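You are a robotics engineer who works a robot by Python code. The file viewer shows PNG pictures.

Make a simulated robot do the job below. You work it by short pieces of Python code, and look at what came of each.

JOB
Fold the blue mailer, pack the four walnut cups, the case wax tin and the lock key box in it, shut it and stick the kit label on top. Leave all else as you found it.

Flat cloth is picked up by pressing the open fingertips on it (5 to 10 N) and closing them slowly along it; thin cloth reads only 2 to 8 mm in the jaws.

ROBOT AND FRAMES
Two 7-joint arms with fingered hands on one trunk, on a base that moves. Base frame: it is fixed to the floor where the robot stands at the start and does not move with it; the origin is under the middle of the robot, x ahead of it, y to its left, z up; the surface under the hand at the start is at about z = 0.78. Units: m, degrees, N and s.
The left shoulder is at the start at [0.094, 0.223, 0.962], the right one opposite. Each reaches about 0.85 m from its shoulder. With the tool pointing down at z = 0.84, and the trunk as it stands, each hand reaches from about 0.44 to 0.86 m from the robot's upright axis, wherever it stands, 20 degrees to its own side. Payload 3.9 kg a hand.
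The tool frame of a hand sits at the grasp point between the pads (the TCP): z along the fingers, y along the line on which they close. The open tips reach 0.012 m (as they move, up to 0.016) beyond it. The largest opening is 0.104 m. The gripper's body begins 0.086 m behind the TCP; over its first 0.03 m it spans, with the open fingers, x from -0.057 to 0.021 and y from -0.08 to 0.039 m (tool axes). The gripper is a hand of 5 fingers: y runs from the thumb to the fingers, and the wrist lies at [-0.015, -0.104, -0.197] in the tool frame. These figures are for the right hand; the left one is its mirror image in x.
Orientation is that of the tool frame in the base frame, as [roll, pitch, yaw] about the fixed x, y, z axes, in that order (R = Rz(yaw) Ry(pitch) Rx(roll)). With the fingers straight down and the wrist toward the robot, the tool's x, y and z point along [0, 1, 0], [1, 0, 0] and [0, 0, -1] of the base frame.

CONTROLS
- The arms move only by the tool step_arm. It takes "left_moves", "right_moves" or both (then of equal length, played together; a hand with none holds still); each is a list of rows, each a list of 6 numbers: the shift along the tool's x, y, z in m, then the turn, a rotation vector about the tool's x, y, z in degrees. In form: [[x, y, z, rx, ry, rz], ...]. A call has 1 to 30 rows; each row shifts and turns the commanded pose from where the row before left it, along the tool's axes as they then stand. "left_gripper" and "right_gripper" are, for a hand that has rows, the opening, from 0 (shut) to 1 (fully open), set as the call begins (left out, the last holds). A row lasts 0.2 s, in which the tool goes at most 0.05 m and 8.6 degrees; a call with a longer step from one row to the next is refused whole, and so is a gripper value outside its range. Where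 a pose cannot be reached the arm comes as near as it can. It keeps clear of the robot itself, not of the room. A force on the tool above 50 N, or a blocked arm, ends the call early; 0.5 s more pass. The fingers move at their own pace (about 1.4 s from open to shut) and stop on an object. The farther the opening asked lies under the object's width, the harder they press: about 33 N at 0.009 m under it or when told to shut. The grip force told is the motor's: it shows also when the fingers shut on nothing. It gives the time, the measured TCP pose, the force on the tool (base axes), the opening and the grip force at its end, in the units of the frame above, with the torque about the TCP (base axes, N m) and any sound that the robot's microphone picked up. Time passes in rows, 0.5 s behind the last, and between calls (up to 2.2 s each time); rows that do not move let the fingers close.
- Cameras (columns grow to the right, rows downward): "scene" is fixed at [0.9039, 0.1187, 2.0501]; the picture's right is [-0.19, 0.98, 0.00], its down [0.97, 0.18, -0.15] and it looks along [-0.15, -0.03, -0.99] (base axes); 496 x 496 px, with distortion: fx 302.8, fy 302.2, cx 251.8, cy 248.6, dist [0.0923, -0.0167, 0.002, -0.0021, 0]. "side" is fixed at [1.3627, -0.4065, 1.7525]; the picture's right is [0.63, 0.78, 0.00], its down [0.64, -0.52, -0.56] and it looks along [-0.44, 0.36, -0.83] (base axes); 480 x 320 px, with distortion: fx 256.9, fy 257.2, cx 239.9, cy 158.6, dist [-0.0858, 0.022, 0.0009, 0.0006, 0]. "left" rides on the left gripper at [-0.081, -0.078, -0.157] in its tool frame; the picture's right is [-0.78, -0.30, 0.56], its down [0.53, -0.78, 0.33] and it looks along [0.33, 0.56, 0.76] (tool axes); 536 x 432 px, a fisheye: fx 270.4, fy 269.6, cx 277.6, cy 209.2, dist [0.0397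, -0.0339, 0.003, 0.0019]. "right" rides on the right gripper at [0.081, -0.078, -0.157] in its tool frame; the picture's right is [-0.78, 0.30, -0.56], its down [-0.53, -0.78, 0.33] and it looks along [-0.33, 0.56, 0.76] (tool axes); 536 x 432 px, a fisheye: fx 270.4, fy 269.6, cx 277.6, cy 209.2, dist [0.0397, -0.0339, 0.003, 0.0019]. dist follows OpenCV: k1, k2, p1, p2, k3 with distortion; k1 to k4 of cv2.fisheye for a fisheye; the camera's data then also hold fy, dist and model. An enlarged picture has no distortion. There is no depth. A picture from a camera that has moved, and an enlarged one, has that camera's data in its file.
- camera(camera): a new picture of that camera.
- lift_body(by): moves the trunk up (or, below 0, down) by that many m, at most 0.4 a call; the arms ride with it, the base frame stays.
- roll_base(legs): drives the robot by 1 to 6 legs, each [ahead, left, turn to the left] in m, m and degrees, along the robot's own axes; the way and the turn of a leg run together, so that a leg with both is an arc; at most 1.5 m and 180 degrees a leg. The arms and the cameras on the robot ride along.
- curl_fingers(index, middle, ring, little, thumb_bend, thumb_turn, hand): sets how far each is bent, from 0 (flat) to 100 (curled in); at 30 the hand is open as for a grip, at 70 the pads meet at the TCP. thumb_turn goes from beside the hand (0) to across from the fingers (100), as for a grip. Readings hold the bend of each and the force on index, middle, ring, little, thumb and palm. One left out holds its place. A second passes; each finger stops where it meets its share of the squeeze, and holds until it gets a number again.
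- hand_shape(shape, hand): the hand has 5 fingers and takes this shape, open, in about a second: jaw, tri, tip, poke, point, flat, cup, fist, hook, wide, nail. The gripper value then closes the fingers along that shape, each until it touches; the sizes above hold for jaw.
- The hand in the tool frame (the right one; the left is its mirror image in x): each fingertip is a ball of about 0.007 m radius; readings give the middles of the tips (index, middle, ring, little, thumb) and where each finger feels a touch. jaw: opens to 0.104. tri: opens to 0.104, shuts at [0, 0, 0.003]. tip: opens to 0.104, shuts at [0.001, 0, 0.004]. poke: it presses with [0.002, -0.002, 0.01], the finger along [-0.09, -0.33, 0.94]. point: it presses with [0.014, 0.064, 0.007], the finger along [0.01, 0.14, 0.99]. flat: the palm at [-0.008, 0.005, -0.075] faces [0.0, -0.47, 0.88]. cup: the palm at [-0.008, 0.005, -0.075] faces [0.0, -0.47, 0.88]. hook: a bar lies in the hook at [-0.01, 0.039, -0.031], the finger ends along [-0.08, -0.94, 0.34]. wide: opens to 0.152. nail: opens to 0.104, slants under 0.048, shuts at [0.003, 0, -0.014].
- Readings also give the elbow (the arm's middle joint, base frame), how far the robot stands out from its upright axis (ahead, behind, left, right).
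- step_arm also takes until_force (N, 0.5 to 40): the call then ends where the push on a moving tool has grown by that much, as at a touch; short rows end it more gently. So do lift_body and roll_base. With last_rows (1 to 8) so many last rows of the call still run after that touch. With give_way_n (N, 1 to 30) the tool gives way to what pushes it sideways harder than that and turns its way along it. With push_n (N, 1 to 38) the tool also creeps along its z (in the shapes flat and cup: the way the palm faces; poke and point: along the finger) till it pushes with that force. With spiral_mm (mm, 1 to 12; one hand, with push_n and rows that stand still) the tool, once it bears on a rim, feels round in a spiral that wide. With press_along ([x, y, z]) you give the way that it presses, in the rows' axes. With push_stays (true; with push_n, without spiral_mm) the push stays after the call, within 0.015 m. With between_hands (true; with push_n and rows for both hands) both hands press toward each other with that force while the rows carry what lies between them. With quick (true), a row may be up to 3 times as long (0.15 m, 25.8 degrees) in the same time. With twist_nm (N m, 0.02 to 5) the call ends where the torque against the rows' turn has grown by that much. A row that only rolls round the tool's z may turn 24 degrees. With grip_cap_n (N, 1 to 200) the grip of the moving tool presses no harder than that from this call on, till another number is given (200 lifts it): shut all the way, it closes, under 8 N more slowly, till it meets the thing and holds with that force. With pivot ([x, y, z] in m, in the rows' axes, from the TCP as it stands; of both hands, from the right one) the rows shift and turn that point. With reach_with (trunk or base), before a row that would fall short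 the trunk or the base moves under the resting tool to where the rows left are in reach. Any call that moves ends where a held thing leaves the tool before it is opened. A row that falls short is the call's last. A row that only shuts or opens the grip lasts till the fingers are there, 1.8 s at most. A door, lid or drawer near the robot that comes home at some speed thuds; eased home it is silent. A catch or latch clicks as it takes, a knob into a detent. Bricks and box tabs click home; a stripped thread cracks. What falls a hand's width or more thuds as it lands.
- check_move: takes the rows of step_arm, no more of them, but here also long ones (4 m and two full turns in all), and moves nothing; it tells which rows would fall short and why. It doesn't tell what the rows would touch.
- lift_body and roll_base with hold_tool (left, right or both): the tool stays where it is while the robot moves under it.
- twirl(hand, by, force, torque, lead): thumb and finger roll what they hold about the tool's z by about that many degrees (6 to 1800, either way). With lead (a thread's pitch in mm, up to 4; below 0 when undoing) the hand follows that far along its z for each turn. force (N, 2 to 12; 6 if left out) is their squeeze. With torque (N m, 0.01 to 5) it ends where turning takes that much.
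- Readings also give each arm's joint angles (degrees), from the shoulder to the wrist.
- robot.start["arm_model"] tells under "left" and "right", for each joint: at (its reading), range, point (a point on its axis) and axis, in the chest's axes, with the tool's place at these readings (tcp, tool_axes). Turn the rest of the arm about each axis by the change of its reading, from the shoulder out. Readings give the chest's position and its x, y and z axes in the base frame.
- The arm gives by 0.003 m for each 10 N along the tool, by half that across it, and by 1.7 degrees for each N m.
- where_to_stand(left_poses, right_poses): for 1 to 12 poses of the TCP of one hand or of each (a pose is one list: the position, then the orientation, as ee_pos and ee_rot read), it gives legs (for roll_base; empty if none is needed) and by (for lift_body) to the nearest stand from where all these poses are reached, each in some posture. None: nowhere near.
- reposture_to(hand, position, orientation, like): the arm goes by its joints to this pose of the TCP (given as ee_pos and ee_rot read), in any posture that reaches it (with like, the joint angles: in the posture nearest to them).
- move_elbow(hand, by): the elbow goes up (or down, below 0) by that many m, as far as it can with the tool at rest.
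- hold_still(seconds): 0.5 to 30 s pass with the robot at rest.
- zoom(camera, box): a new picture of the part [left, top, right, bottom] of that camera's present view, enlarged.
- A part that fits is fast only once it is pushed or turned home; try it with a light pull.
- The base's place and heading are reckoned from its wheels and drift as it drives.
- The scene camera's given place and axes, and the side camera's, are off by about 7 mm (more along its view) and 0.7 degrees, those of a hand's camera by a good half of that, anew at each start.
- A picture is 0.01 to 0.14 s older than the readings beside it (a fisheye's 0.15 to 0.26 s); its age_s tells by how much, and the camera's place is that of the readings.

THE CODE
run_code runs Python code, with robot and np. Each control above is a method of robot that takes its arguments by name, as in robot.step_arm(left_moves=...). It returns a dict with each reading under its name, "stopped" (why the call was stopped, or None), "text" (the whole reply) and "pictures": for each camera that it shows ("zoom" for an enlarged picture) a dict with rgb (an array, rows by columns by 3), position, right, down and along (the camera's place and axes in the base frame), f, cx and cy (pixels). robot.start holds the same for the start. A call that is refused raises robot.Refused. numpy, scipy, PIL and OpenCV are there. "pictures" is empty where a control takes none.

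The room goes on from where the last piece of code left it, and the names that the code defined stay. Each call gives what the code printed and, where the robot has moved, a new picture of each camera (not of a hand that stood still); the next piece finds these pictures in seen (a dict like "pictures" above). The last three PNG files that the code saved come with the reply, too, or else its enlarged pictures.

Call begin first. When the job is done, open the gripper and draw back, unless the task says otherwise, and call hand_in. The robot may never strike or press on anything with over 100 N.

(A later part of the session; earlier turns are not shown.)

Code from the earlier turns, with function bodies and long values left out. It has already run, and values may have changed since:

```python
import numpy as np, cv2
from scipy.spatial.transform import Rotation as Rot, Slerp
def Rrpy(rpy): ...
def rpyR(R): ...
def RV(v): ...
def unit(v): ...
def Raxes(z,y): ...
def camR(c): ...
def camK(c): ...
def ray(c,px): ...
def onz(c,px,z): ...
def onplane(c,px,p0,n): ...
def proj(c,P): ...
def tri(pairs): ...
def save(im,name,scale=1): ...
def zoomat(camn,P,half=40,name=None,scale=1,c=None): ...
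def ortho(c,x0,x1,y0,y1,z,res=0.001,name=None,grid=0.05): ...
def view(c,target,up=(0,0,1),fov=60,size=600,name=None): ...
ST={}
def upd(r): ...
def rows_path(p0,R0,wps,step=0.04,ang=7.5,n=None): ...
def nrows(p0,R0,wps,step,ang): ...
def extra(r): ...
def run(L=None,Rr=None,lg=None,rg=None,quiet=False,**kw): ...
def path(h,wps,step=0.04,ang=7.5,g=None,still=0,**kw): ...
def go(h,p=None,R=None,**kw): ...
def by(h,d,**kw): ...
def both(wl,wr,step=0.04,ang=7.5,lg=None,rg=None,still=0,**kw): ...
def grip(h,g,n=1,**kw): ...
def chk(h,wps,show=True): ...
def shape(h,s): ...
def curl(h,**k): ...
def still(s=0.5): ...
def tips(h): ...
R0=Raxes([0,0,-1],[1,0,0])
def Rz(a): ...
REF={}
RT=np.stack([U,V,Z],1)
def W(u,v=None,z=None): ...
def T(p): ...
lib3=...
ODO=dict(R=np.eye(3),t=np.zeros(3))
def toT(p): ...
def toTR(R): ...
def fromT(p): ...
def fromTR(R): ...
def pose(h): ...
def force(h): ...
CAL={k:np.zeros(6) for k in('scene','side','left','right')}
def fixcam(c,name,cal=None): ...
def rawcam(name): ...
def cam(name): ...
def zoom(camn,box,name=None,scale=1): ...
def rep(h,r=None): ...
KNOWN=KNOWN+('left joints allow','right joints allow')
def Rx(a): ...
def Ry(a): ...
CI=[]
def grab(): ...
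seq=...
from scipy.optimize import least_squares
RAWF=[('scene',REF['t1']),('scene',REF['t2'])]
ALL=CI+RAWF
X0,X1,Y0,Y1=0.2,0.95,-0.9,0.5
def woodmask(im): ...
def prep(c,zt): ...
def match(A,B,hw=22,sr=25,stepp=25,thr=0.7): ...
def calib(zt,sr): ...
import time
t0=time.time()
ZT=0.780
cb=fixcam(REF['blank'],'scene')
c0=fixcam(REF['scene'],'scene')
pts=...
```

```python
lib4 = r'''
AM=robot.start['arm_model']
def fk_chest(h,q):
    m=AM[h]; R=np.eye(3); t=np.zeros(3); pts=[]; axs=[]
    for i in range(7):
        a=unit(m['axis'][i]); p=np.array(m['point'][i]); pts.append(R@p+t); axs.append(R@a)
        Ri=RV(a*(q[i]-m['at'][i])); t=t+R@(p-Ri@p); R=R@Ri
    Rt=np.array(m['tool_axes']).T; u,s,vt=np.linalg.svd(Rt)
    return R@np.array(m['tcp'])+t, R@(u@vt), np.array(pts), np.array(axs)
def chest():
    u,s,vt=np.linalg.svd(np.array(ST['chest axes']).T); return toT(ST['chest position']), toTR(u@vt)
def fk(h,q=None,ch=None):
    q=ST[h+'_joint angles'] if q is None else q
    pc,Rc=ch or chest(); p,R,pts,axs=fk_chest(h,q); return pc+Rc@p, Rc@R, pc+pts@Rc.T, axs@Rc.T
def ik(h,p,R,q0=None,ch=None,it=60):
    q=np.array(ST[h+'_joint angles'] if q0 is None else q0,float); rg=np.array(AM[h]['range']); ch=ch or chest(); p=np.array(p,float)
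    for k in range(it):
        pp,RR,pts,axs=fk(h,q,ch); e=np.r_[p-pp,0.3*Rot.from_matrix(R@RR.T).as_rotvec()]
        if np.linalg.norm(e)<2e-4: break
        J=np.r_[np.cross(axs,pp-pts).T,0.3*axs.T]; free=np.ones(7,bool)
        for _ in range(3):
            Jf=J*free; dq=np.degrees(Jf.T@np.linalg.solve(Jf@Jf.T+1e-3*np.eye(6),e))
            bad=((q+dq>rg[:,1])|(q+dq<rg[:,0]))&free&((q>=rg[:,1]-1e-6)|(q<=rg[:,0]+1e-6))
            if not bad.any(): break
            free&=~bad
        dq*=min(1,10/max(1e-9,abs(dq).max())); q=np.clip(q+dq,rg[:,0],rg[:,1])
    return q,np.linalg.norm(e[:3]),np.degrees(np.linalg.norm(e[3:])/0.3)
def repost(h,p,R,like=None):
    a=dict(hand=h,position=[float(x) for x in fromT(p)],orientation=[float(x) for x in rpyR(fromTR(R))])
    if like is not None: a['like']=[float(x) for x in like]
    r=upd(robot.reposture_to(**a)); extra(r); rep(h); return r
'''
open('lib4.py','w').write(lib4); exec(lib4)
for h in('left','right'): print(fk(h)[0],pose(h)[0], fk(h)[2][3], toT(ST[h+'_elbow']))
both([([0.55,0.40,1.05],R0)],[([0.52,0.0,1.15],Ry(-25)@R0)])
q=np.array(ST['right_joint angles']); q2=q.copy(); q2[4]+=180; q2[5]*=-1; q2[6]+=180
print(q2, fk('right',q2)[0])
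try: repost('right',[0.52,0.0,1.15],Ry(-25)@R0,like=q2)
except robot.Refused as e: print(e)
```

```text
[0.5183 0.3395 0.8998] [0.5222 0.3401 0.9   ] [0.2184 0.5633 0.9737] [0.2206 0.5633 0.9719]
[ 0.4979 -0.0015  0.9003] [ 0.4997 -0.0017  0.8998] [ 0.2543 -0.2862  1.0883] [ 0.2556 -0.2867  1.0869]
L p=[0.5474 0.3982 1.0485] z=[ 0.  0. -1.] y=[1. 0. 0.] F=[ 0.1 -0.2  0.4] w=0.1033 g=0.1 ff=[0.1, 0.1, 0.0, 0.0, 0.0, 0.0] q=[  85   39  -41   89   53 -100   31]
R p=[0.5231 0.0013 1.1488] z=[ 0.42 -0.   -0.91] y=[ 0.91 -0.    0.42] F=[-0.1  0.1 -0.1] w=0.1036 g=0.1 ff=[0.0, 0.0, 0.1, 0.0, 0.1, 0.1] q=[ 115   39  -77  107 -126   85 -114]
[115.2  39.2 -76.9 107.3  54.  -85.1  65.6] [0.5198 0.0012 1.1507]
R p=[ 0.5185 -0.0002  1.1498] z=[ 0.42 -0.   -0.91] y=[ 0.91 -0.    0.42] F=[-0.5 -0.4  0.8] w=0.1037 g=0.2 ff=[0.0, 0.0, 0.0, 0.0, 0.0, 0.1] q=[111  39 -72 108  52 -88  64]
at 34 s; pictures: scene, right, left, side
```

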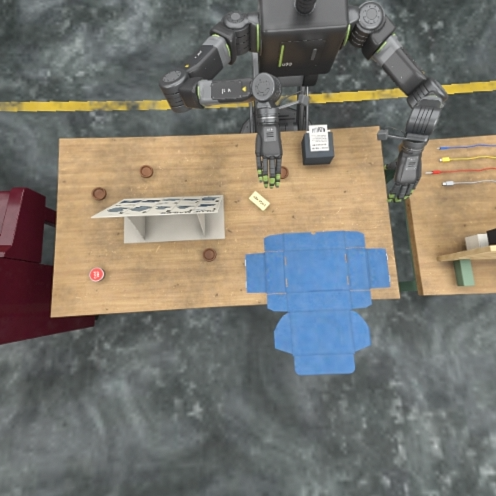

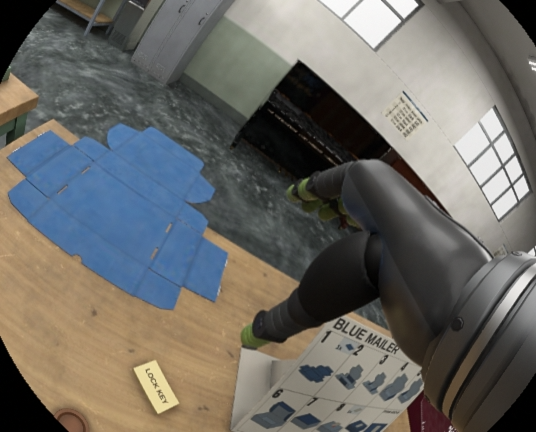

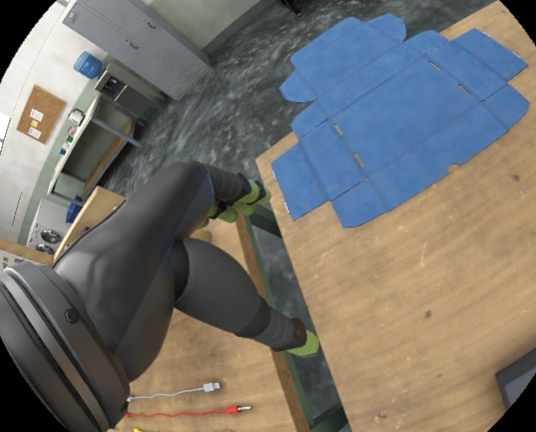

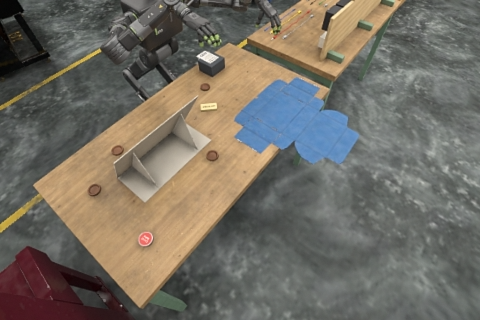

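```python
CAMP={'left':np.array([-0.081,-0.078,-0.157]),'right':np.array([0.081,-0.078,-0.157])}
Rl=Rz(-45)@Ry(-45)@R0
pl=np.array([0.70,0.24,0.92])
print(pl+Rl@CAMP['left'], ik('left',pl,Rl))
shape('right','nail')
both([([0.62,0.36,1.0],Rz(-20)@Ry(-25)@R0),(pl,Rl)],[([0.55,0.02,1.05],R0),([0.56,0.04,0.92],R0)])
for g in (1,0.6,0.45,0.3,0.15,0.0):
    grip('right',g,quiet=True); print(g,ST['right_grip_width'],ST['right_bend'],ST['right_fingertips'])
grip('right',0.4)
c=cam('left'); print(proj(c,pose('right')[0]))
```

```text
[0.5252 0.3002 0.9759] (array([ 64.3031,  19.3381, -33.0138,  53.5868,  98.694 , -37.4276, -59.3308]), np.float64(7.08370265657857e-05), np.float64(0.01268617206404238))
L p=[0.7007 0.24   0.9214] z=[ 0.5  -0.51 -0.7 ] y=[ 0.5  -0.49  0.71] F=[-0.7  0.2 -0.5] w=0.1033 g=0.1 ff=[0.0, 0.0, 0.1, 0.1, 0.0, 0.0] q=[ 64  20 -31  56  96 -38 -57]
R p=[0.5625 0.0404 0.9213] z=[-0. -0. -1.] y=[ 1.  0. -0.] F=[0.2 0.6 0. ] w=0.1037 g=0.1 ff=[0.0, 0.0, 0.0, 0.1, 0.1, 0.0] q=[ 95  28 -82  90  56 -79  62]
1 0.1037 [30.0, 93.0, 95.0, 96.0, 30.0, 97.0] [[0.0003, 0.0579, 0.0021], [-0.0096, -0.0044, -0.0472], [-0.0248, -0.0071, -0.0546], [-0.0356, -0.008, -0.0619], [0.0001, -0.0597, 0.0021]]
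0.6 0.0626 [48.0, 93.0, 95.0, 96.0, 38.0, 100.0] [[0.0002, 0.0385, -0.0026], [-0.0096, -0.0044, -0.0472], [-0.0249, -0.0077, -0.0555], [-0.0356, -0.008, -0.0619], [-0.0013, -0.0381, -0.0039]]
0.45 0.0481 [60.0, 93.0, 95.0, 96.0, 39.0, 100.0] [[0.0007, 0.0306, -0.0138], [-0.0096, -0.0044, -0.0472], [-0.0248, -0.0076, -0.055], [-0.0356, -0.008, -0.0619], [0.0017, -0.0314, -0.0144]]
0.3 0.03 [71.0, 93.0, 95.0, 97.0, 50.0, 100.0] [[0.0024, 0.0206, -0.0143], [-0.0092, -0.003, -0.0478], [-0.0261, -0.0073, -0.0554], [-0.0356, -0.008, -0.0619], [0.0016, -0.0232, -0.0155]]
0.15 0.0152 [74.0, 94.0, 96.0, 97.0, 50.0, 100.0] [[0.0028, 0.0127, -0.0145], [-0.0084, -0.0037, -0.0474], [-0.0261, -0.0073, -0.0554], [-0.0356, -0.008, -0.0619], [0.0029, -0.015, -0.0158]]
0.0 0.0 [76.0, 93.0, 95.0, 96.0, 50.0, 100.0] [[0.0038, 0.0038, -0.0132], [-0.0084, -0.0037, -0.0474], [-0.0252, -0.0069, -0.0548], [-0.0369, -0.0074, -0.0617], [0.0014, -0.0066, -0.0153]]
R p=[0.5626 0.0401 0.921 ] z=[-0. -0. -1.] y=[ 1. -0. -0.] F=[-0.2  0.7  0. ] w=0.0408 g=0.1 ff=[0.0, 0.0, 0.0, 0.0, 0.1, 0.0] q=[ 95  28 -82  90  56 -79  62]
[513.385   79.1464]
at 46 s; pictures: scene, right, left, side
```

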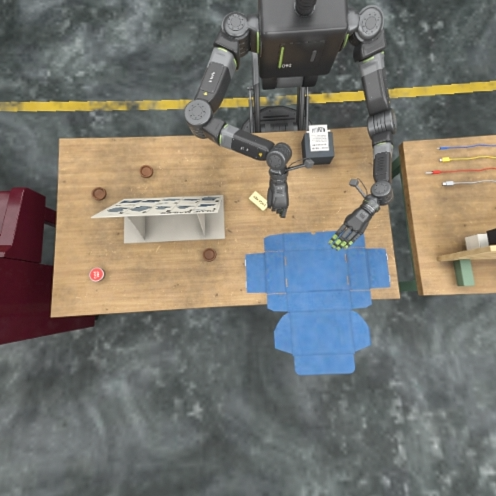

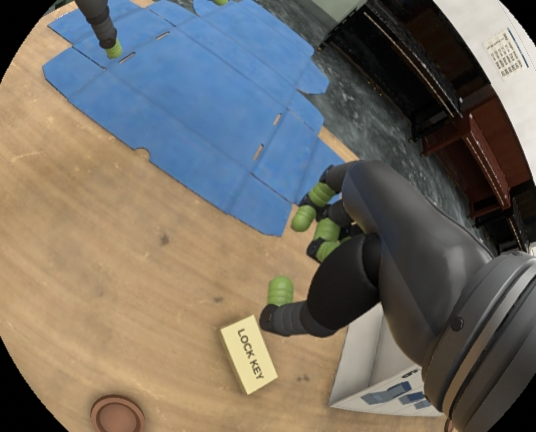

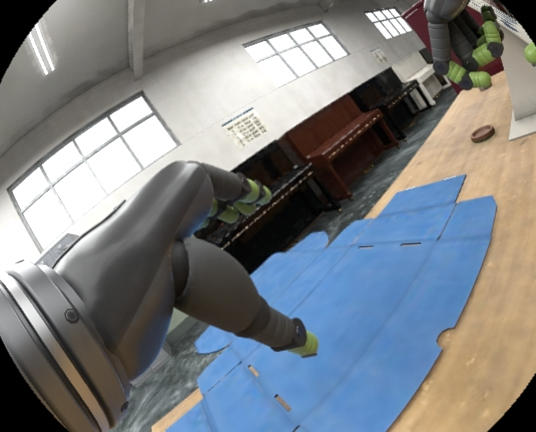

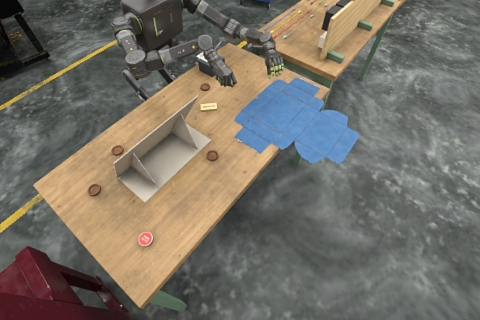

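```python
Rl=Rz(-72)@Ry(-45)@R0
pl=np.array([0.69,0.17,0.90])
print(pl+Rl@CAMP['left'], ik('left',pl,Rl))
go('left',pl,Rl); still(0.5)
c=cam('left'); P=pose('right')[0]+[0,0,0.03]
z=zoomat('left',P,half=75,c=c); v=view(z,P,fov=30,size=900,name='a.png')
print(tips('right'), proj(v,tips('right')), proj(v,pose('right')[0]))
```

```text
[0.5616 0.303  0.9559] (array([ 82.6507,   2.9963, -26.2416,   7.2891, 110.4474, -68.7195, -95.6655]), np.float64(0.01718690646484281), np.float64(2.3371366574378096))
   >> left hand out of reach, approached as far as the arm can: row 3 (row 3: the arm is stretched; short by 0.003 m and 1.0 degrees)
L p=[0.6949 0.1899 0.9054] z=[ 0.31 -0.64 -0.7 ] y=[ 0.31 -0.63  0.71] F=[ 0.5 -0.3  0.7] w=0.1033 g=0.0 ff=[0.1, 0.0, 0.1, 0.0, 0.0, 0.0] q=[ 82   5 -24   9 109 -65 -94]
[[0.5907 0.0412 0.9351]
 [0.5587 0.0311 0.9685]
 [0.5558 0.0147 0.9759]
 [0.5547 0.0034 0.9823]
 [0.5335 0.0414 0.9362]] [[268.762  551.9838]
 [476.5104 338.8844]
 [497.3487 299.1031]
 [504.8963 266.4663]
 [638.6251 546.578 ]] [450.     642.7634]
at 48 s; pictures: scene, left, side, a.png
```

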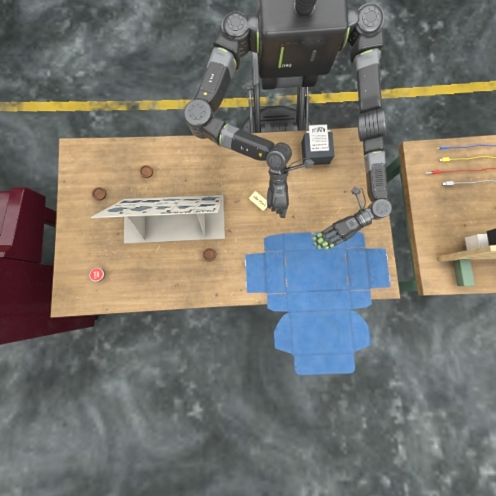

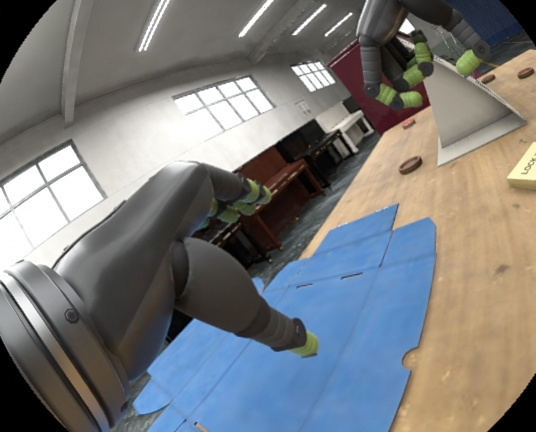

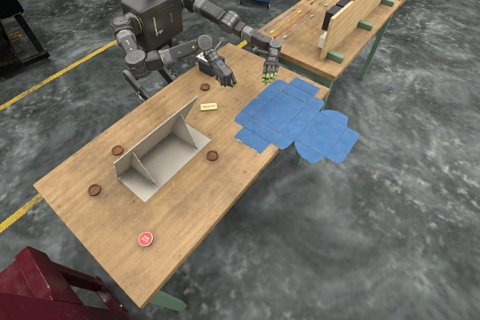

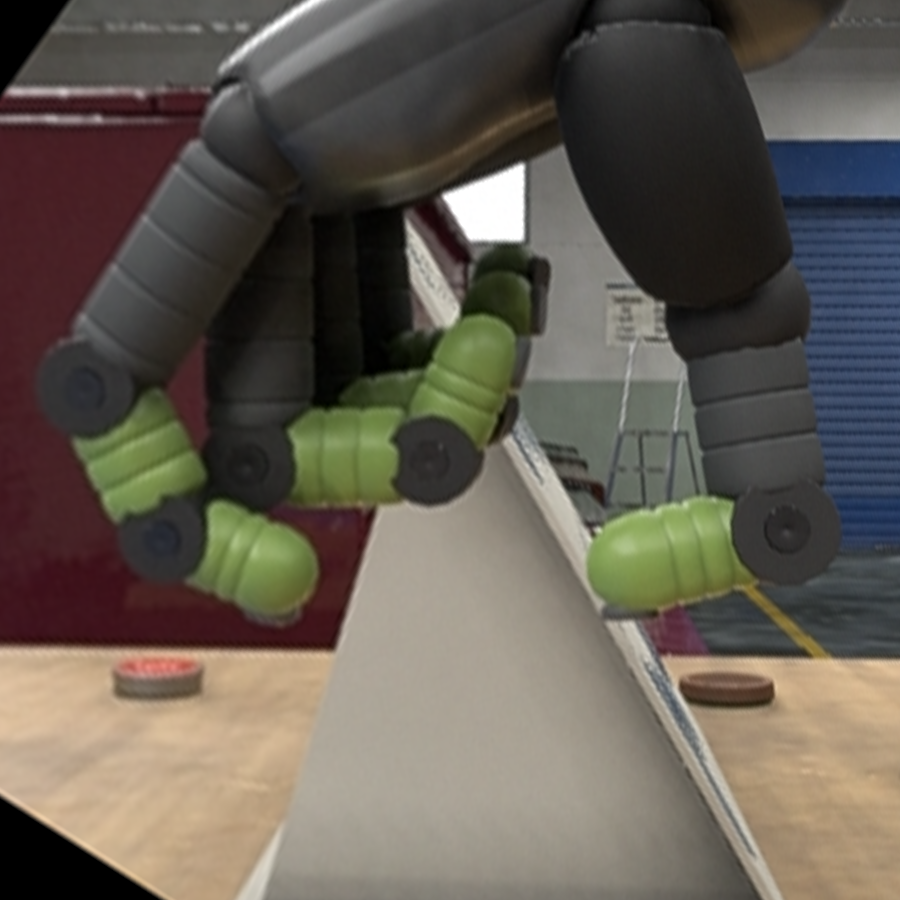

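```python
go('left',[0.58,0.38,0.98],R0)
shape('right','jaw')
go('right',[0.52,-0.10,0.97],Rz(-10)@R0); still()
c=cam('right')
zk=zoomat('right',[0.495,-0.032,0.79],half=60,c=c,name='a.png',scale=1.5)
zc=zoomat('right',[0.375,0.075,0.79],half=50,c=c,name='b.png',scale=1.5)
cl=cam('left'); zk2=zoomat('side',[0.495,-0.032,0.79],half=20,name='c.png',scale=1.5)
```

```text
L p=[0.5797 0.3796 0.9797] z=[-0.  0. -1.] y=[ 1.   -0.01 -0.  ] F=[ 0.3 -0.9  0.7] w=0.1033 g=0.0 ff=[0.0, 0.0, 0.0, 0.0, 0.1, 0.0] q=[ 84  40 -53  86  54 -88  34]
R p=[ 0.5228 -0.1009  0.967 ] z=[ 0.01 -0.   -1.  ] y=[ 0.98 -0.17  0.01] F=[ 0.  -0.3 -0.3] w=0.0956 g=0.0 ff=[0.1, 0.0, 0.1, 0.0, 0.0, 0.1] q=[ 98  49 -78 102  61 -85  62]
at 56 s; pictures: scene, right, left, side, a.png, b.png, c.png
```

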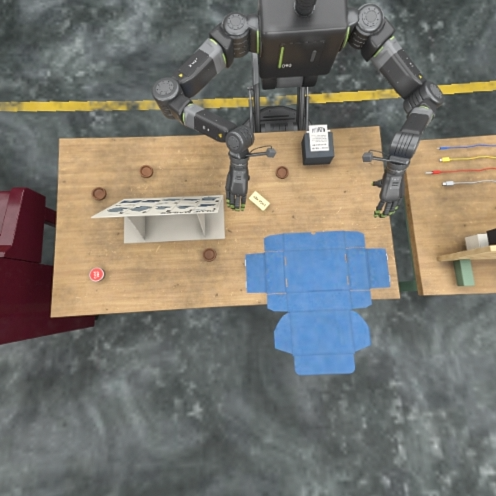

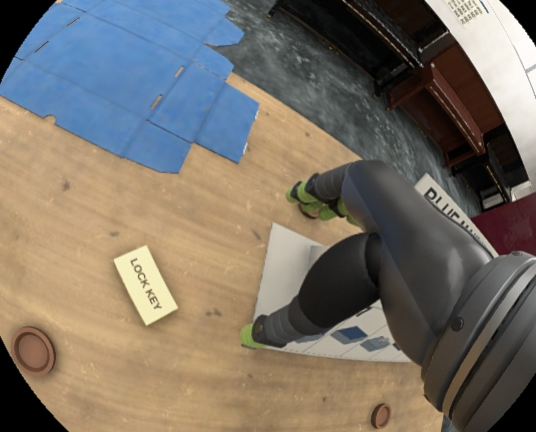

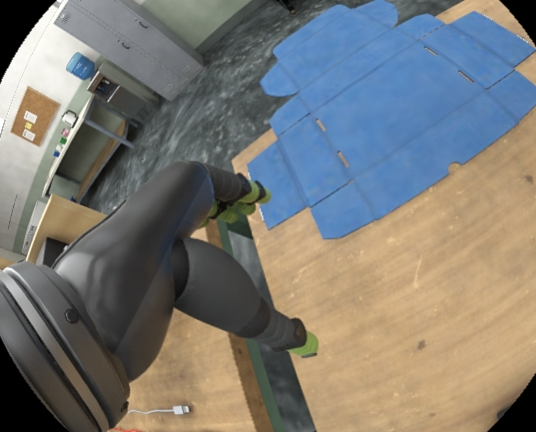

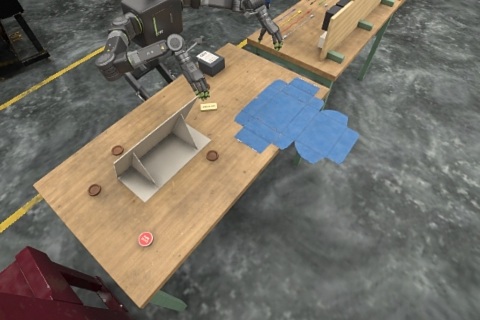

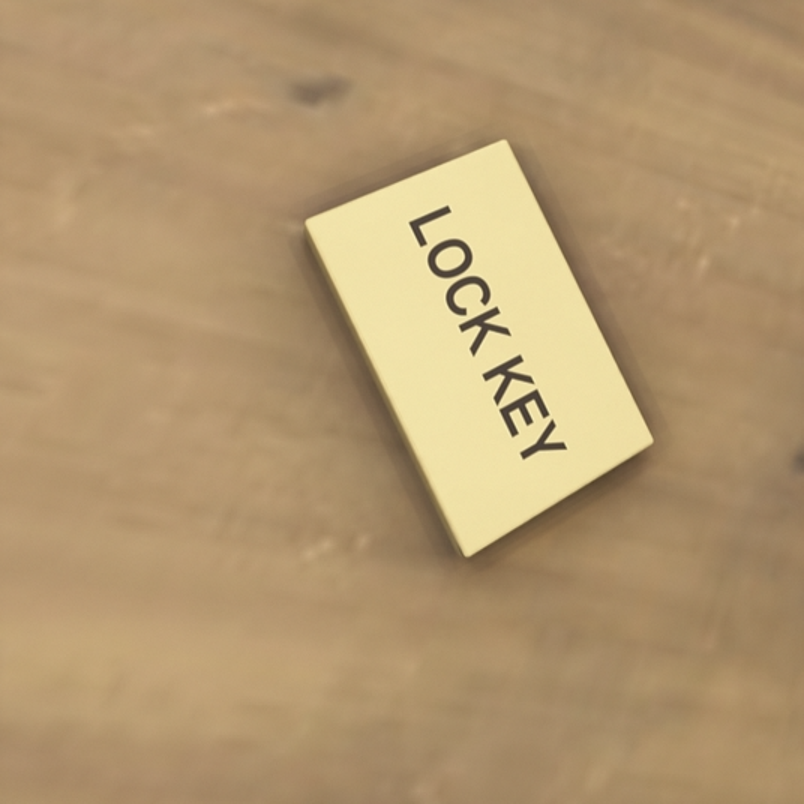

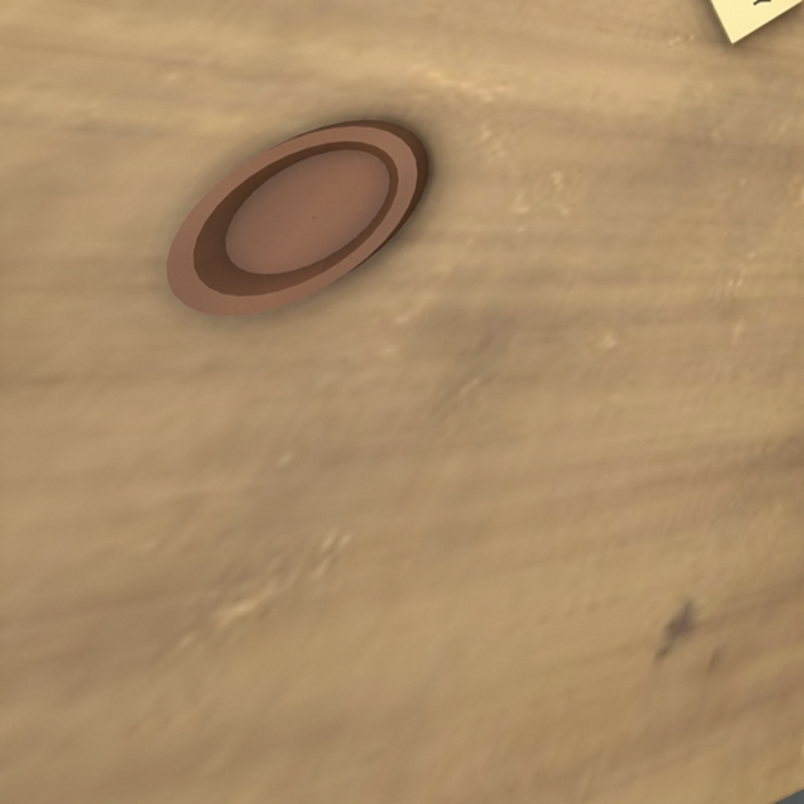

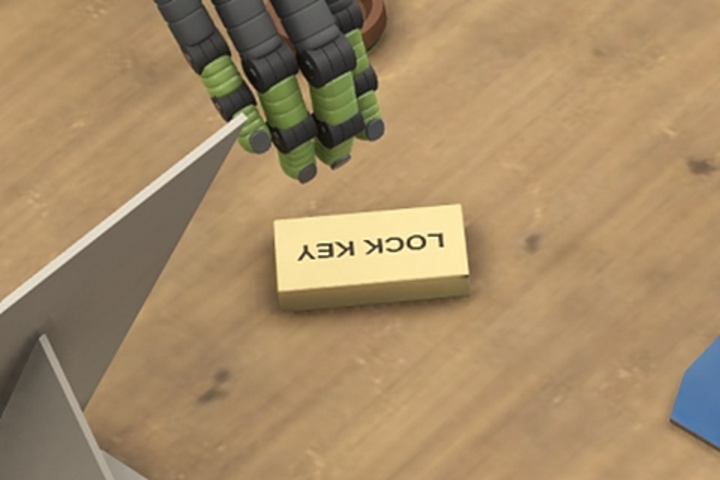

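```python
K=[]
for a,b in [((305,222),(462,204)),((506,139),(468,275)),((654,441),(278,292)),((467,558),(274,219))]:
    p,e=tri([(zk,np.array(a)/1.5),(zk2,np.array(b)/1.5)]); K.append(p); print(p,e)
K=np.array(K); print(K.mean(0), np.linalg.norm(K[0]-K[1]),np.linalg.norm(K[1]-K[2]), np.degrees(np.arctan2(*(K[1]-K[0]+K[2]-K[3])[[1,0]])))
for zz in (0.79,0.795,0.80):
    e=onz(zc,np.array([(167,265),(416,165),(355,125),(235,317),(250,158),(350,267)])/1.5,zz)[:,:2]
    A=np.c_[2*e,np.ones(6)]; s=np.linalg.lstsq(A,(e**2).sum(1),rcond=None)[0]; print(zz,s[:2],2*np.sqrt(s[2]+s[:2]@s[:2]))
print(onz(c0,(282,172),0.795))
# dispenser, placard and neighbour table
dl=fixcam(REF['disp_s'],'scene'); dd=fixcam(REF['disp_d'],'side')
for a,b in [((232,190),(232,159)),((455,181),(313,104)),((482,494),(444,170)),((256,503),(364,228)),((197,585),(378,263)),((548,570),(498,174))]:
    print(tri([(dl,np.array(a)/1.5),(dd,np.array(b)/1.5)]))
c0s=fixcam(REF['side'],'side')
print('nb',tri([(c0,(403,141)),(c0s,(247.5,37))]),tri([(c0,(423.5,295)),(c0s,(335,77))]))
print('pl',tri([(c0,(215.3,211.9)),(c0s,(197,96))]),tri([(c0,(91.7,217.6)),(c0s,(114,164))]))
```

```text
[0.5106 0.0148 0.7911] [0.0006, 0.0006]
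[ 0.5421 -0.0173  0.7912] [0.0001, 0.0001]
[ 0.4822 -0.0769  0.7914] [0.0003, 0.0003]
[ 0.4506 -0.0452  0.7925] [0.0006, 0.0006]
[ 0.4964 -0.0311  0.7915] 0.04494326865250355 0.08448274870796478 -45.276880170934696
0.79 [0.3703 0.0782] 0.05633271070933691
0.795 [0.3716 0.077 ] 0.0554878046774287
0.8 [0.3729 0.0758] 0.054642898645520604
[0.3744 0.0759 0.795 ]
(array([0.2018, 0.1955, 0.8536]), [0.0002, 0.0002])
(array([0.2026, 0.2718, 0.8533]), [0.0001, 0.0001])
(array([0.3169, 0.2692, 0.8539]), [0.0003, 0.0003])
(array([0.316 , 0.1931, 0.8541]), [0.0, 0.0])
(array([0.3456, 0.1709, 0.8551]), [0.0011, 0.0011])
(array([0.3445, 0.2893, 0.8517]), [0.0002, 0.0002])
nb (array([0.2879, 0.5911, 0.8248]), [0.002, 0.002]) (array([0.9305, 0.5863, 0.8138]), [0.0015, 0.0015])
pl (array([ 0.6107, -0.195 ,  1.0465]), [0.0002, 0.0002]) (array([ 0.605 , -0.6066,  1.0379]), [0.0006, 0.0006])
at 56 s; pictures: none, as the robot has not moved
```

```python
lib5 = r'''
CAMP={'left':np.array([-0.081,-0.078,-0.157]),'right':np.array([0.081,-0.078,-0.157])}
def boxd(P,c,R,hs):
    q=np.abs((P-c)@R)-hs; return np.linalg.norm(np.maximum(q,0),axis=1)+np.minimum(q.max(1),0)
OBS={'placard':(np.array([0.536,-0.398,0.912]),Ry(30),np.array([0.004,0.212,0.155])),
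     'plback':(np.array([0.59,-0.398,0.88]),np.eye(3),np.array([0.06,0.13,0.1])),
     'disp':(np.array([0.273,0.231,0.817]),np.eye(3),np.array([0.073,0.063,0.038])),
     'nb':(np.array([0.61,1.2,0.78]),np.eye(3),np.array([0.33,0.615,0.045])),
     'nbboard':(np.array([0.75,1.1,0.95]),np.eye(3),np.array([0.12,0.46,0.2])),
     'table':(np.array([0.56,-0.18,0.74]),np.eye(3),np.array([0.378,0.69,0.04]))}
def spheres(h,p,R,q=None,fing=True):
    s=-1 if h=='left' else 1; out=[]
    def seg(a,b,r,nm,n=6):
        for t in np.linspace(0,1,n): out.append((np.array(a)*(1-t)+np.array(b)*t,r,nm))
    L=lambda v: p+R@np.array([s*v[0],v[1],v[2]])
    for x in(0.0,-0.035): seg(L([x,0.02,-0.088]),L([x,-0.04,-0.115]),0.024,'palm',3)
    seg(L([0,-0.04,-0.1]),L([0,-0.052,-0.05]),0.017,'thumb',3)
    seg(L([-0.015,-0.055,-0.13]),L([-0.015,-0.104,-0.197]),0.036,'neck',3)
    out.append((L([-0.015,-0.104,-0.197]),0.06,'wrist')); out.append((L([0.081,-0.078,-0.165]),0.022,'cam'))
    if fing:
        for t in ST[h+'_fingertips']: out.append((p+R@np.array(t),0.008,'tip'))
    if q is not None:
        pts=fk(h,q)[2]; seg(pts[5],pts[3],0.05,'fore',8); seg(pts[3],pts[1],0.06,'upper',6)
    return out
def clear(h,wps,show=True,skip=()):
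    p,R=pose(h); q=np.array(ST[h+'_joint angles']); best={}; worst=(0,0)
    for row in [[0]*6]+rows_path(p,R,wps,0.03,10):
        p=p+R@np.array(row[:3]); R=R@RV(row[3:]); q,e1,e2=ik(h,p,R,q,it=15); worst=(max(worst[0],e1),max(worst[1],e2))
        S_=spheres(h,p,R,q); P=np.array([s[0] for s in S_]); rr=np.array([s[1] for s in S_])
        for k,o in OBS.items():
            d=boxd(P,*o)-rr
            if k=='table': d=np.where([s[2]=='tip' for s in S_],9,d)
            i=d.argmin()
            if k not in best or d[i]<best[k][0]: best[k]=(round(float(d[i]),3),S_[i][2])
    if show: print(h,'clear',{k:v for k,v in best.items() if v[0]<0.06},'ik err %.3f %.1f'%worst,q.round())
    return min(v[0] for k,v in best.items() if k not in skip)
def sgo(h,wps,margin=0.012,**kw):
    m=clear(h,wps)
    assert m>margin,'too close'
    return path(h,wps,**kw)
def touch(h,d,f=3,step=0.004,**kw):
    return by(h,d,step=step,until_force=f,**kw)
def settle(h,p,R,tol=0.0012,n=2):
    for i in range(n):
        still(0.5) if False else None
        pp,RR=pose(h)
        if np.linalg.norm(pp-p)<tol and np.degrees(Rot.from_matrix(RR.T@R).magnitude())<0.6: break
        go(h,p,R,still=1,quiet=True)
'''
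open('lib5.py','w').write(lib5); exec(lib5)
shape('right','tri')
Rk=Rz(-45.3)@R0
pk=np.array([0.4964,-0.0311,0.83])
sgo('right',[([0.4964,-0.0311,0.93],Rz(-25)@R0),(pk,Rk)],g=0.68,still=2)
print(ST['right_fingertips']); print(tips('right'))
```

```text
right clear {'placard': (0.058, 'tip')} ik err 0.000 0.0 [  86.   31.  -87.   99.   46. -103.  109.]
R p=[ 0.4915 -0.03    0.8309] z=[-0.    0.01 -1.  ] y=[ 0.71 -0.7  -0.01] F=[0.6 0.4 0.6] w=0.0698 g=0.1 ff=[0.1, 0.0, 0.0, 0.1, 0.1, 0.1] q=[  86   31  -87  100   46 -103  110]
[[0.0083, 0.0423, 0.0043], [-0.0089, 0.0427, 0.0039], [-0.026, -0.0071, -0.0546], [-0.0361, -0.0083, -0.0617], [-0.0002, -0.0426, 0.0029]]
[[ 0.5273 -0.0539  0.8264]
 [ 0.5155 -0.0663  0.8267]
 [ 0.4682 -0.0438  0.8854]
 [ 0.4602 -0.0501  0.8925]
 [ 0.4611 -0.0001  0.8282]]
at 61 s; pictures: scene, right, side
```

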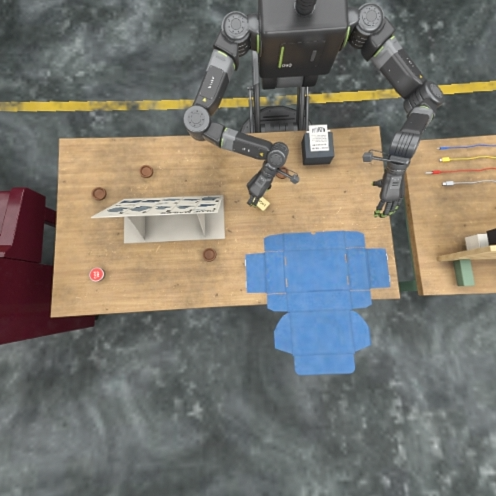

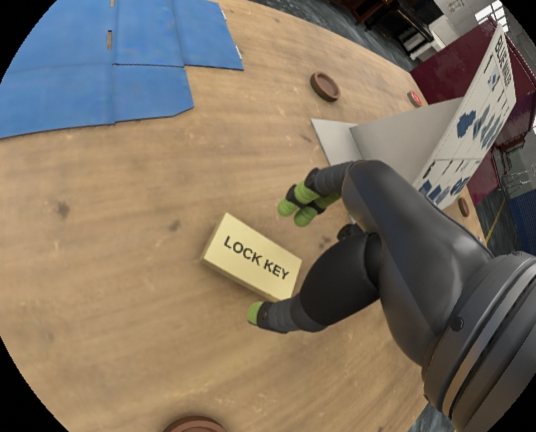

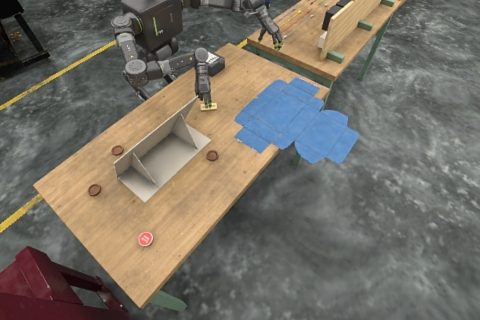

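```python
still(0.5); rep('right')
go('right',[0.4964,-0.0311,0.805],Rk,still=2); still(0.5); rep('right')
touch('right',[0,0,-0.02],f=3,step=0.002); print(tips('right')[:,2])
```

```text
R p=[ 0.4919 -0.0301  0.8311] z=[-0.    0.01 -1.  ] y=[ 0.71 -0.7  -0.01] F=[0.2 1.1 0.4] w=0.0697 g=0.0 ff=[0.0, 0.1, 0.0, 0.0, 0.0, 0.0] q=[  86   32  -87  100   46 -103  110]
R p=[ 0.4984 -0.0309  0.8052] z=[-0. -0. -1.] y=[ 0.7  -0.71  0.  ] F=[0.  0.1 0. ] w=0.0697 g=0.0 ff=[0.0, 0.0, 0.0, 0.0, 0.1, 0.1] q=[  85   30  -89   98   44 -100  111]
R p=[ 0.4985 -0.0309  0.8052] z=[-0. -0. -1.] y=[ 0.7  -0.71  0.  ] F=[-0.4  0.8  0.3] w=0.0697 g=0.0 ff=[0.0, 0.0, 0.0, 0.0, 0.1, 0.0] q=[  85   30  -89   98   44 -100  111]
   >> stopped in row 10 (right hand): the force on the tool changed by as much as was asked; the commanded pose now lies on the row's line, as far along as the tool got
   STOPPED: stopped in row 10 (right hand): the force on the tool changed by as much as was asked; the commanded pose now lies on the row's line, as far along as the tool got
R p=[ 0.4968 -0.0311  0.7912] z=[-0.   -0.01 -1.  ] y=[ 0.7  -0.71  0.  ] F=[-0.5  0.2  0.8] w=0.0696 g=0.0 ff=[0.0, 0.8, 0.1, 0.1, 0.0, 0.1] q=[  83   30  -90   97   43 -100  111]
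[0.787  0.787  0.846  0.8531 0.7882]
at 66 s; pictures: scene, right, side
```

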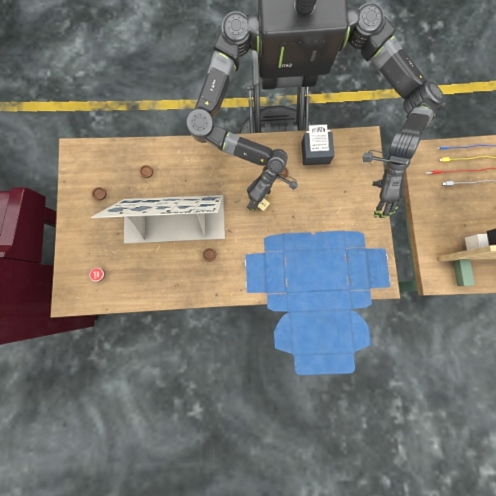

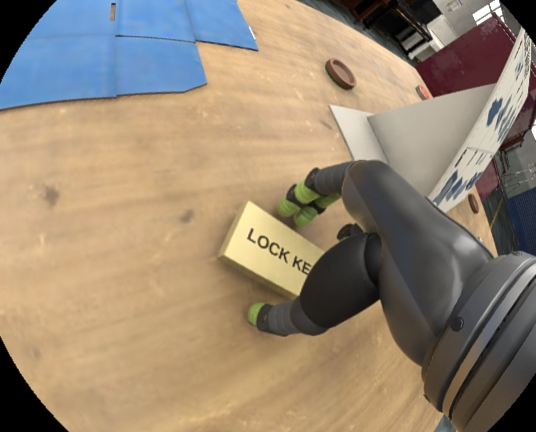

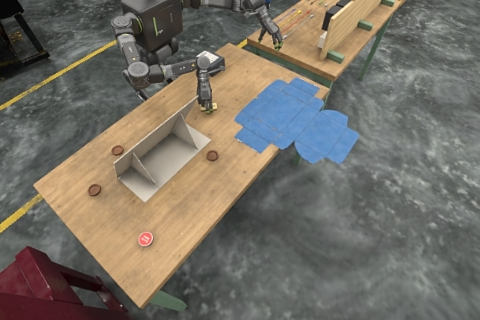

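```python
by('right',[0,0,0.001],quiet=True)
grip('right',0.0,grip_cap_n=10); print(tips('right')[:,2])
by('right',[0,0,0.06],step=0.01)
for tgt,yaw in (([0.37,-0.27,0.85],-45),([0.36,-0.25,0.85],-30),([0.38,-0.30,0.85],-45)):
    clear('right',[([0.40,-0.1,0.86],Rz(-40)@R0),(tgt,Rz(yaw)@R0),([tgt[0],tgt[1],0.792],None)])
```

```text
R p=[ 0.4969 -0.0313  0.7933] z=[-0.   -0.01 -1.  ] y=[ 0.7  -0.71  0.  ] F=[0.3 0.1 0.5] w=0.0404 g=9.7 ff=[2.5, 2.9, 0.0, 0.0, 5.4, 0.1] q=[  83   30  -90   97   43 -100  111]
[0.7894 0.7898 0.8508 0.8557 0.7906]
R p=[ 0.4966 -0.0316  0.8506] z=[-0. -0. -1.] y=[ 0.7  -0.71  0.  ] F=[-0.5 -0.4 -0.4] w=0.0381 g=10.6 ff=[4.7, 5.3, 0.0, 0.0, 10.1, 0.0] q=[  88   31  -85  100   48 -105  108]
right clear {'placard': (0.054, 'tip'), 'table': (0.045, 'thumb')} ik err 0.000 0.0 [ 77.  79. -90. 124.  39. -80. 100.]
right clear {'table': (0.045, 'thumb')} ik err 0.000 0.0 [ 77.  83. -91. 128.  37. -71.  89.]
right clear {'placard': (0.044, 'tip'), 'table': (0.045, 'thumb')} ik err 0.000 0.0 [ 78.  81. -90. 120.  40. -76.  95.]
at 69 s; pictures: scene, right, side
```

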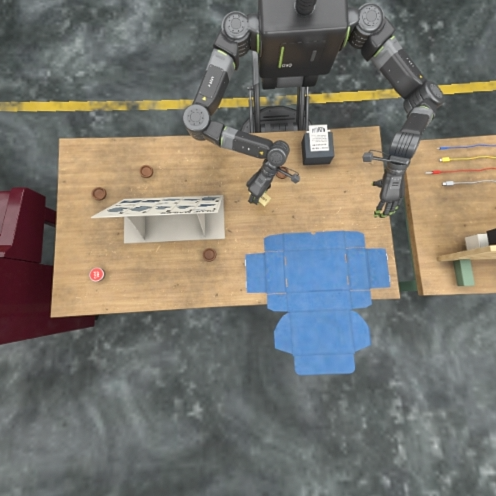

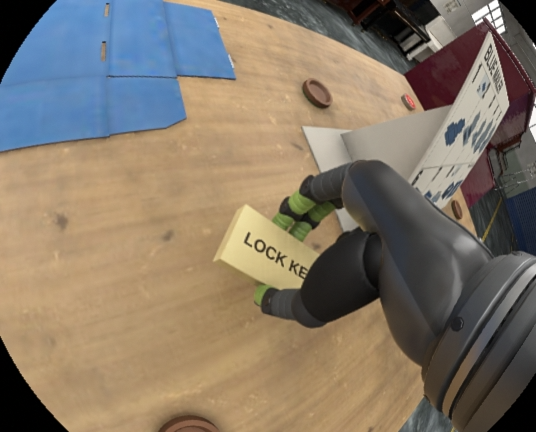

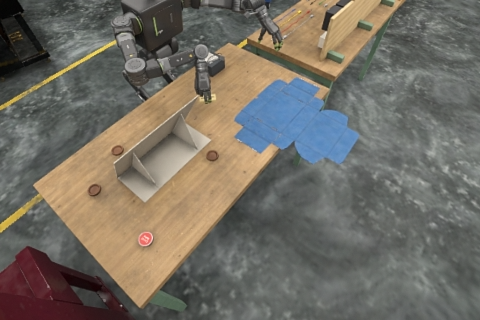

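```python
path('right',[([0.41,-0.1,0.85],Rz(-35)@R0),([0.36,-0.30,0.83],Rz(-30)@R0),([0.36,-0.30,0.805],None)],step=0.025,still=1)
touch('right',[0,0,-0.02],f=2.5,step=0.002); print(tips('right')[:,2])
grip('right',0.68)
by('right',[0,0,0.07],step=0.02)
```

```text
R p=[ 0.3611 -0.2998  0.8067] z=[ 0.  0. -1.] y=[ 0.87 -0.5   0.  ] F=[ 0.8 -0.2 -0.3] w=0.0381 g=9.8 ff=[4.7, 5.2, 0.0, 0.1, 9.9, 0.1] q=[ 76  90 -88 125  42 -64  80]
   >> stopped in row 9 (right hand): the force on the tool changed by as much as was asked; the commanded pose now lies on the row's line, as far along as the tool got
   STOPPED: stopped in row 9 (right hand): the force on the tool changed by as much as was asked; the commanded pose now lies on the row's line, as far along as the tool got
R p=[ 0.3592 -0.2985  0.7927] z=[ 0.  0. -1.] y=[ 0.87 -0.5   0.  ] F=[1.1 0.2 1.1] w=0.0389 g=10.1 ff=[4.6, 5.9, 0.0, 0.0, 10.1, 0.0] q=[ 75  89 -89 124  39 -63  82]
[0.7885 0.7886 0.8588 0.8625 0.7901]
R p=[ 0.3587 -0.2988  0.7923] z=[ 0.  0. -1.] y=[ 0.87 -0.5   0.  ] F=[-0.5  0.2 -0.2] w=0.0718 g=0.1 ff=[0.1, 0.0, 0.1, 0.0, 0.0, 0.0] q=[ 75  89 -89 124  39 -63  82]
R p=[ 0.3596 -0.2989  0.861 ] z=[ 0.  0. -1.] y=[ 0.87 -0.5   0.  ] F=[ 0.2 -0.  -0.2] w=0.0718 g=0.0 ff=[0.1, 0.0, 0.1, 0.0, 0.0, 0.0] q=[ 80  92 -81 127  51 -71  74]
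at 79 s; pictures: scene, right, side
```

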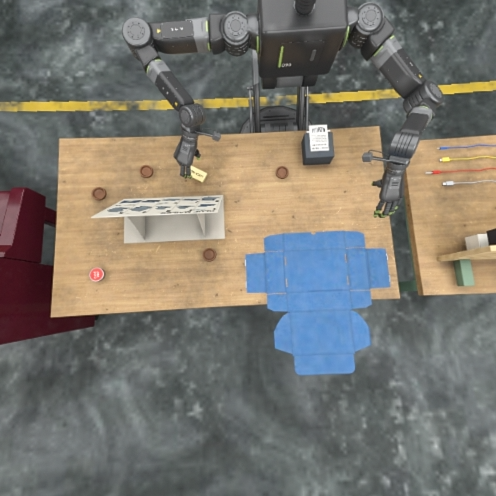

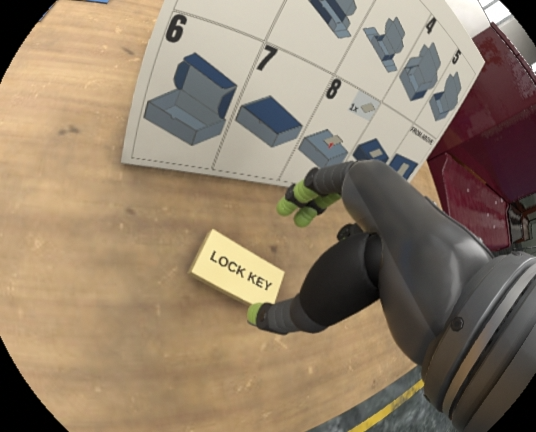

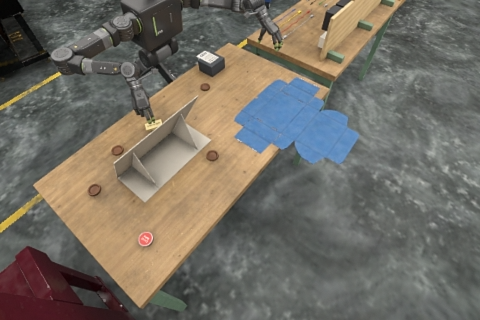

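```python
def hover(h,p,R,tol=0.0018):
    for i in range(2):
        pp,RR=pose(h)
        if np.linalg.norm((pp-p)[:2])<tol: break
        go(h,p,R,still=2,quiet=True)
def pick(h,xy,R,w,cap=8,zh=0.84):
    g=min(1,(w+0.024)/0.104)
    go(h,[xy[0],xy[1],zh],R,g=g,still=2,quiet=True)
    go(h,[xy[0],xy[1],0.806],R,still=2,quiet=True); hover(h,np.array([xy[0],xy[1],0.806]),R); rep(h)
    touch(h,[0,0,-0.022],f=3,step=0.002,quiet=True); print('touch',pose(h)[0],tips(h)[:,2])
    assert tips(h)[:,2].min()<0.7905
    grip(h,0.0,grip_cap_n=cap); print(tips(h)[:,2])
    by(h,[0,0,0.05],step=0.01); print(ST[h+'_fingertips'])
Rc=Rz(30)@R0
sgo('right',[([0.36,-0.1,0.87],Rz(0)@R0),([0.3725,0.0765,0.85],Rc)],g=0.76)
pick('right',(0.3725,0.0765),Rc,0.055)
```

```text
right clear {} ik err 0.000 0.0 [ 83.  41. -84. 127.  49. -73.  59.]
R p=[0.3731 0.0764 0.8495] z=[ 0.01 -0.   -1.  ] y=[0.87 0.5  0.01] F=[0.5 0.1 0.5] w=0.0805 g=0.0 ff=[0.1, 0.1, 0.1, 0.0, 0.1, 0.0] q=[ 83  41 -84 128  48 -74  60]
R p=[0.3716 0.0752 0.8068] z=[-0. -0. -1.] y=[ 0.87  0.5  -0.  ] F=[-0.  -0.9  0. ] w=0.0805 g=0.0 ff=[0.1, 0.1, 0.0, 0.0, 0.0, 0.1] q=[ 78  41 -88 126  42 -70  61]
   >> stopped in row 10 (right hand): the force on the tool changed by as much as was asked; the commanded pose now lies on the row's line, as far along as the tool got
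   STOPPED: stopped in row 10 (right hand): the force on the tool changed by as much as was asked; the commanded pose now lies on the row's line, as far along as the tool got
touch [0.3715 0.0773 0.7914] [0.7874 0.7881 0.846  0.8536 0.7884]
R p=[0.3719 0.0761 0.7936] z=[-0. -0. -1.] y=[ 0.87  0.5  -0.  ] F=[ 0.1  0.1 -0.2] w=0.0498 g=7.4 ff=[1.8, 2.6, 0.0, 0.0, 4.3, 0.0] q=[ 76  41 -88 125  39 -69  61]
[0.7886 0.7892 0.8508 0.8566 0.791 ]
R p=[0.3727 0.0765 0.8413] z=[-0. -0. -1.] y=[ 0.87  0.5  -0.  ] F=[0.6 0.2 0.1] w=0.0474 g=7.6 ff=[3.6, 3.9, 0.0, 0.0, 7.7, 0.0] q=[ 82  41 -84 128  47 -73  60]
[[0.0098, 0.0285, 0.0043], [-0.0086, 0.0305, 0.0037], [-0.0247, -0.0044, -0.0654], [-0.0368, -0.0066, -0.0698], [0.0002, -0.0349, 0.0026]]
at 90 s; pictures: scene, right, side
```

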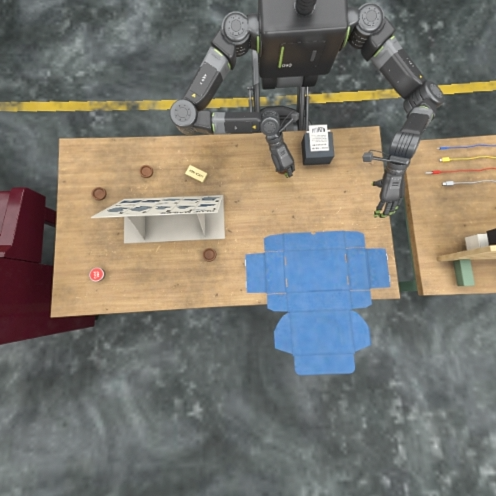

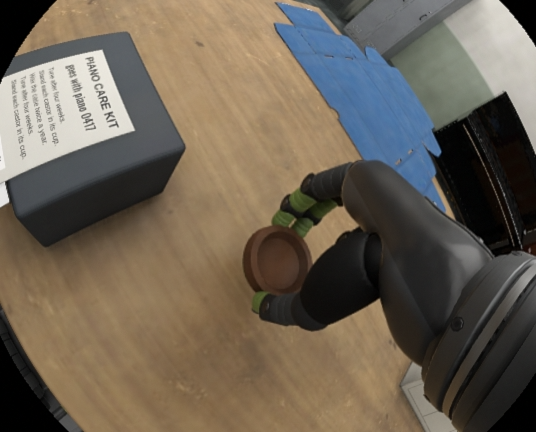

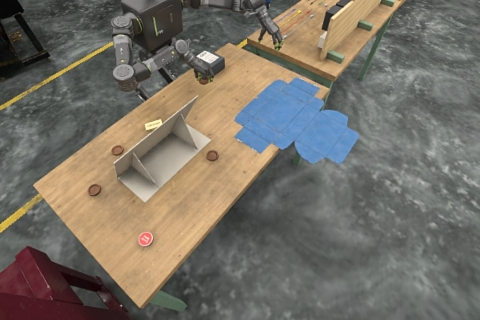

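```python
sgo('right',[([0.37,-0.05,0.85],Rz(10)@R0),([0.345,-0.195,0.84],Rz(-10)@R0),([0.345,-0.195,0.805],None)],step=0.025,still=1)
touch('right',[0,0,-0.02],f=2.5,step=0.002); print(tips('right')[:,2])
grip('right',0.76)
by('right',[0,0,0.08],step=0.02)
sgo('right',[([0.42,-0.05,0.9],R0),([0.55,0.02,0.9],R0)])
shape('left','poke'); print(ST['left_fingertips'],ST['left_bend'])
for u in (0.70,0.74,0.78): chk('left',[(fromT([u,0.19,0.79])*0+np.array([u,0.22,0.79]),Ry(-15)@R0)])
```

```text
right clear {'table': (0.058, 'thumb')} ik err 0.000 0.0 [ 72.  84. -85. 135.  38. -64.  74.]
R p=[ 0.3453 -0.1954  0.8033] z=[-0.  0. -1.] y=[ 0.99 -0.17 -0.  ] F=[-0.1  0.1 -0.5] w=0.0472 g=7.7 ff=[3.6, 4.0, 0.1, 0.0, 7.5, 0.1] q=[ 69  84 -82 134  38 -63  74]
   >> stopped in row 9 (right hand): the force on the tool changed by as much as was asked; the commanded pose now lies on the row's line, as far along as the tool got
   STOPPED: stopped in row 9 (right hand): the force on the tool changed by as much as was asked; the commanded pose now lies on the row's line, as far along as the tool got
R p=[ 0.3468 -0.1961  0.7918] z=[-0.  0. -1.] y=[ 0.99 -0.17 -0.  ] F=[-0.1 -0.9  1.4] w=0.0463 g=7.7 ff=[3.3, 4.8, 0.0, 0.0, 7.8, 0.0] q=[ 68  84 -83 134  35 -62  75]
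[0.7879 0.7881 0.8572 0.8622 0.7893]
R p=[ 0.3467 -0.1961  0.7915] z=[-0.  0. -1.] y=[ 0.99 -0.17 -0.  ] F=[-0.2 -0.5  1.6] w=0.0806 g=0.1 ff=[0.1, 0.5, 0.1, 0.0, 0.1, 0.0] q=[ 68  84 -83 134  35 -62  75]
R p=[ 0.3455 -0.1954  0.8734] z=[-0.  0. -1.] y=[ 0.99 -0.17 -0.  ] F=[ 0.1 -0.5  0.7] w=0.0807 g=0.1 ff=[0.1, 0.1, 0.0, 0.1, 0.1, 0.0] q=[ 76  86 -74 137  52 -71  67]
right clear {} ik err 0.000 0.0 [ 87.  31. -75.  93.  50. -81.  60.]
R p=[0.5503 0.0199 0.8992] z=[ 0. -0. -1.] y=[ 1.   -0.01  0.  ] F=[ 0.1 -0.5  0. ] w=0.0807 g=0.0 ff=[0.0, 0.0, 0.0, 0.1, 0.1, 0.1] q=[ 87  32 -76  94  50 -81  61]
[[-0.002, 0.0061, 0.0041], [0.0089, -0.0027, -0.0447], [0.0248, -0.0078, -0.0518], [0.0383, -0.0082, -0.0558], [-0.0121, 0.001, -0.0377]] [68.0, 91.0, 93.0, 93.0, 100.0, 93.0]
every row is in reach
left fingertips at the last pose, as now bent (base frame): [[0.636, 0.375, 0.789], [0.614, 0.381, 0.833], [0.604, 0.395, 0.841], [0.599, 0.407, 0.844], [0.623, 0.363, 0.829]]
every row is in reach
left fingertips at the last pose, as now bent (base frame): [[0.675, 0.384, 0.789], [0.653, 0.39, 0.833], [0.643, 0.404, 0.841], [0.638, 0.417, 0.844], [0.662, 0.372, 0.829]]
left hand would fall short: row 1 (row 1: the arm is stretched; short by 0.043 m and 2.0 degrees; the last pose is in reach with the trunk moved by -0.15 m; with reach_with the robot looks for a place from which the rows are in reach)
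left fingertips at the last pose, as now bent (base frame): [[0.714, 0.393, 0.789], [0.692, 0.399, 0.834], [0.682, 0.413, 0.841], [0.677, 0.426, 0.844], [0.701, 0.381, 0.829]]
at 103 s; pictures: scene, right, left, side
```

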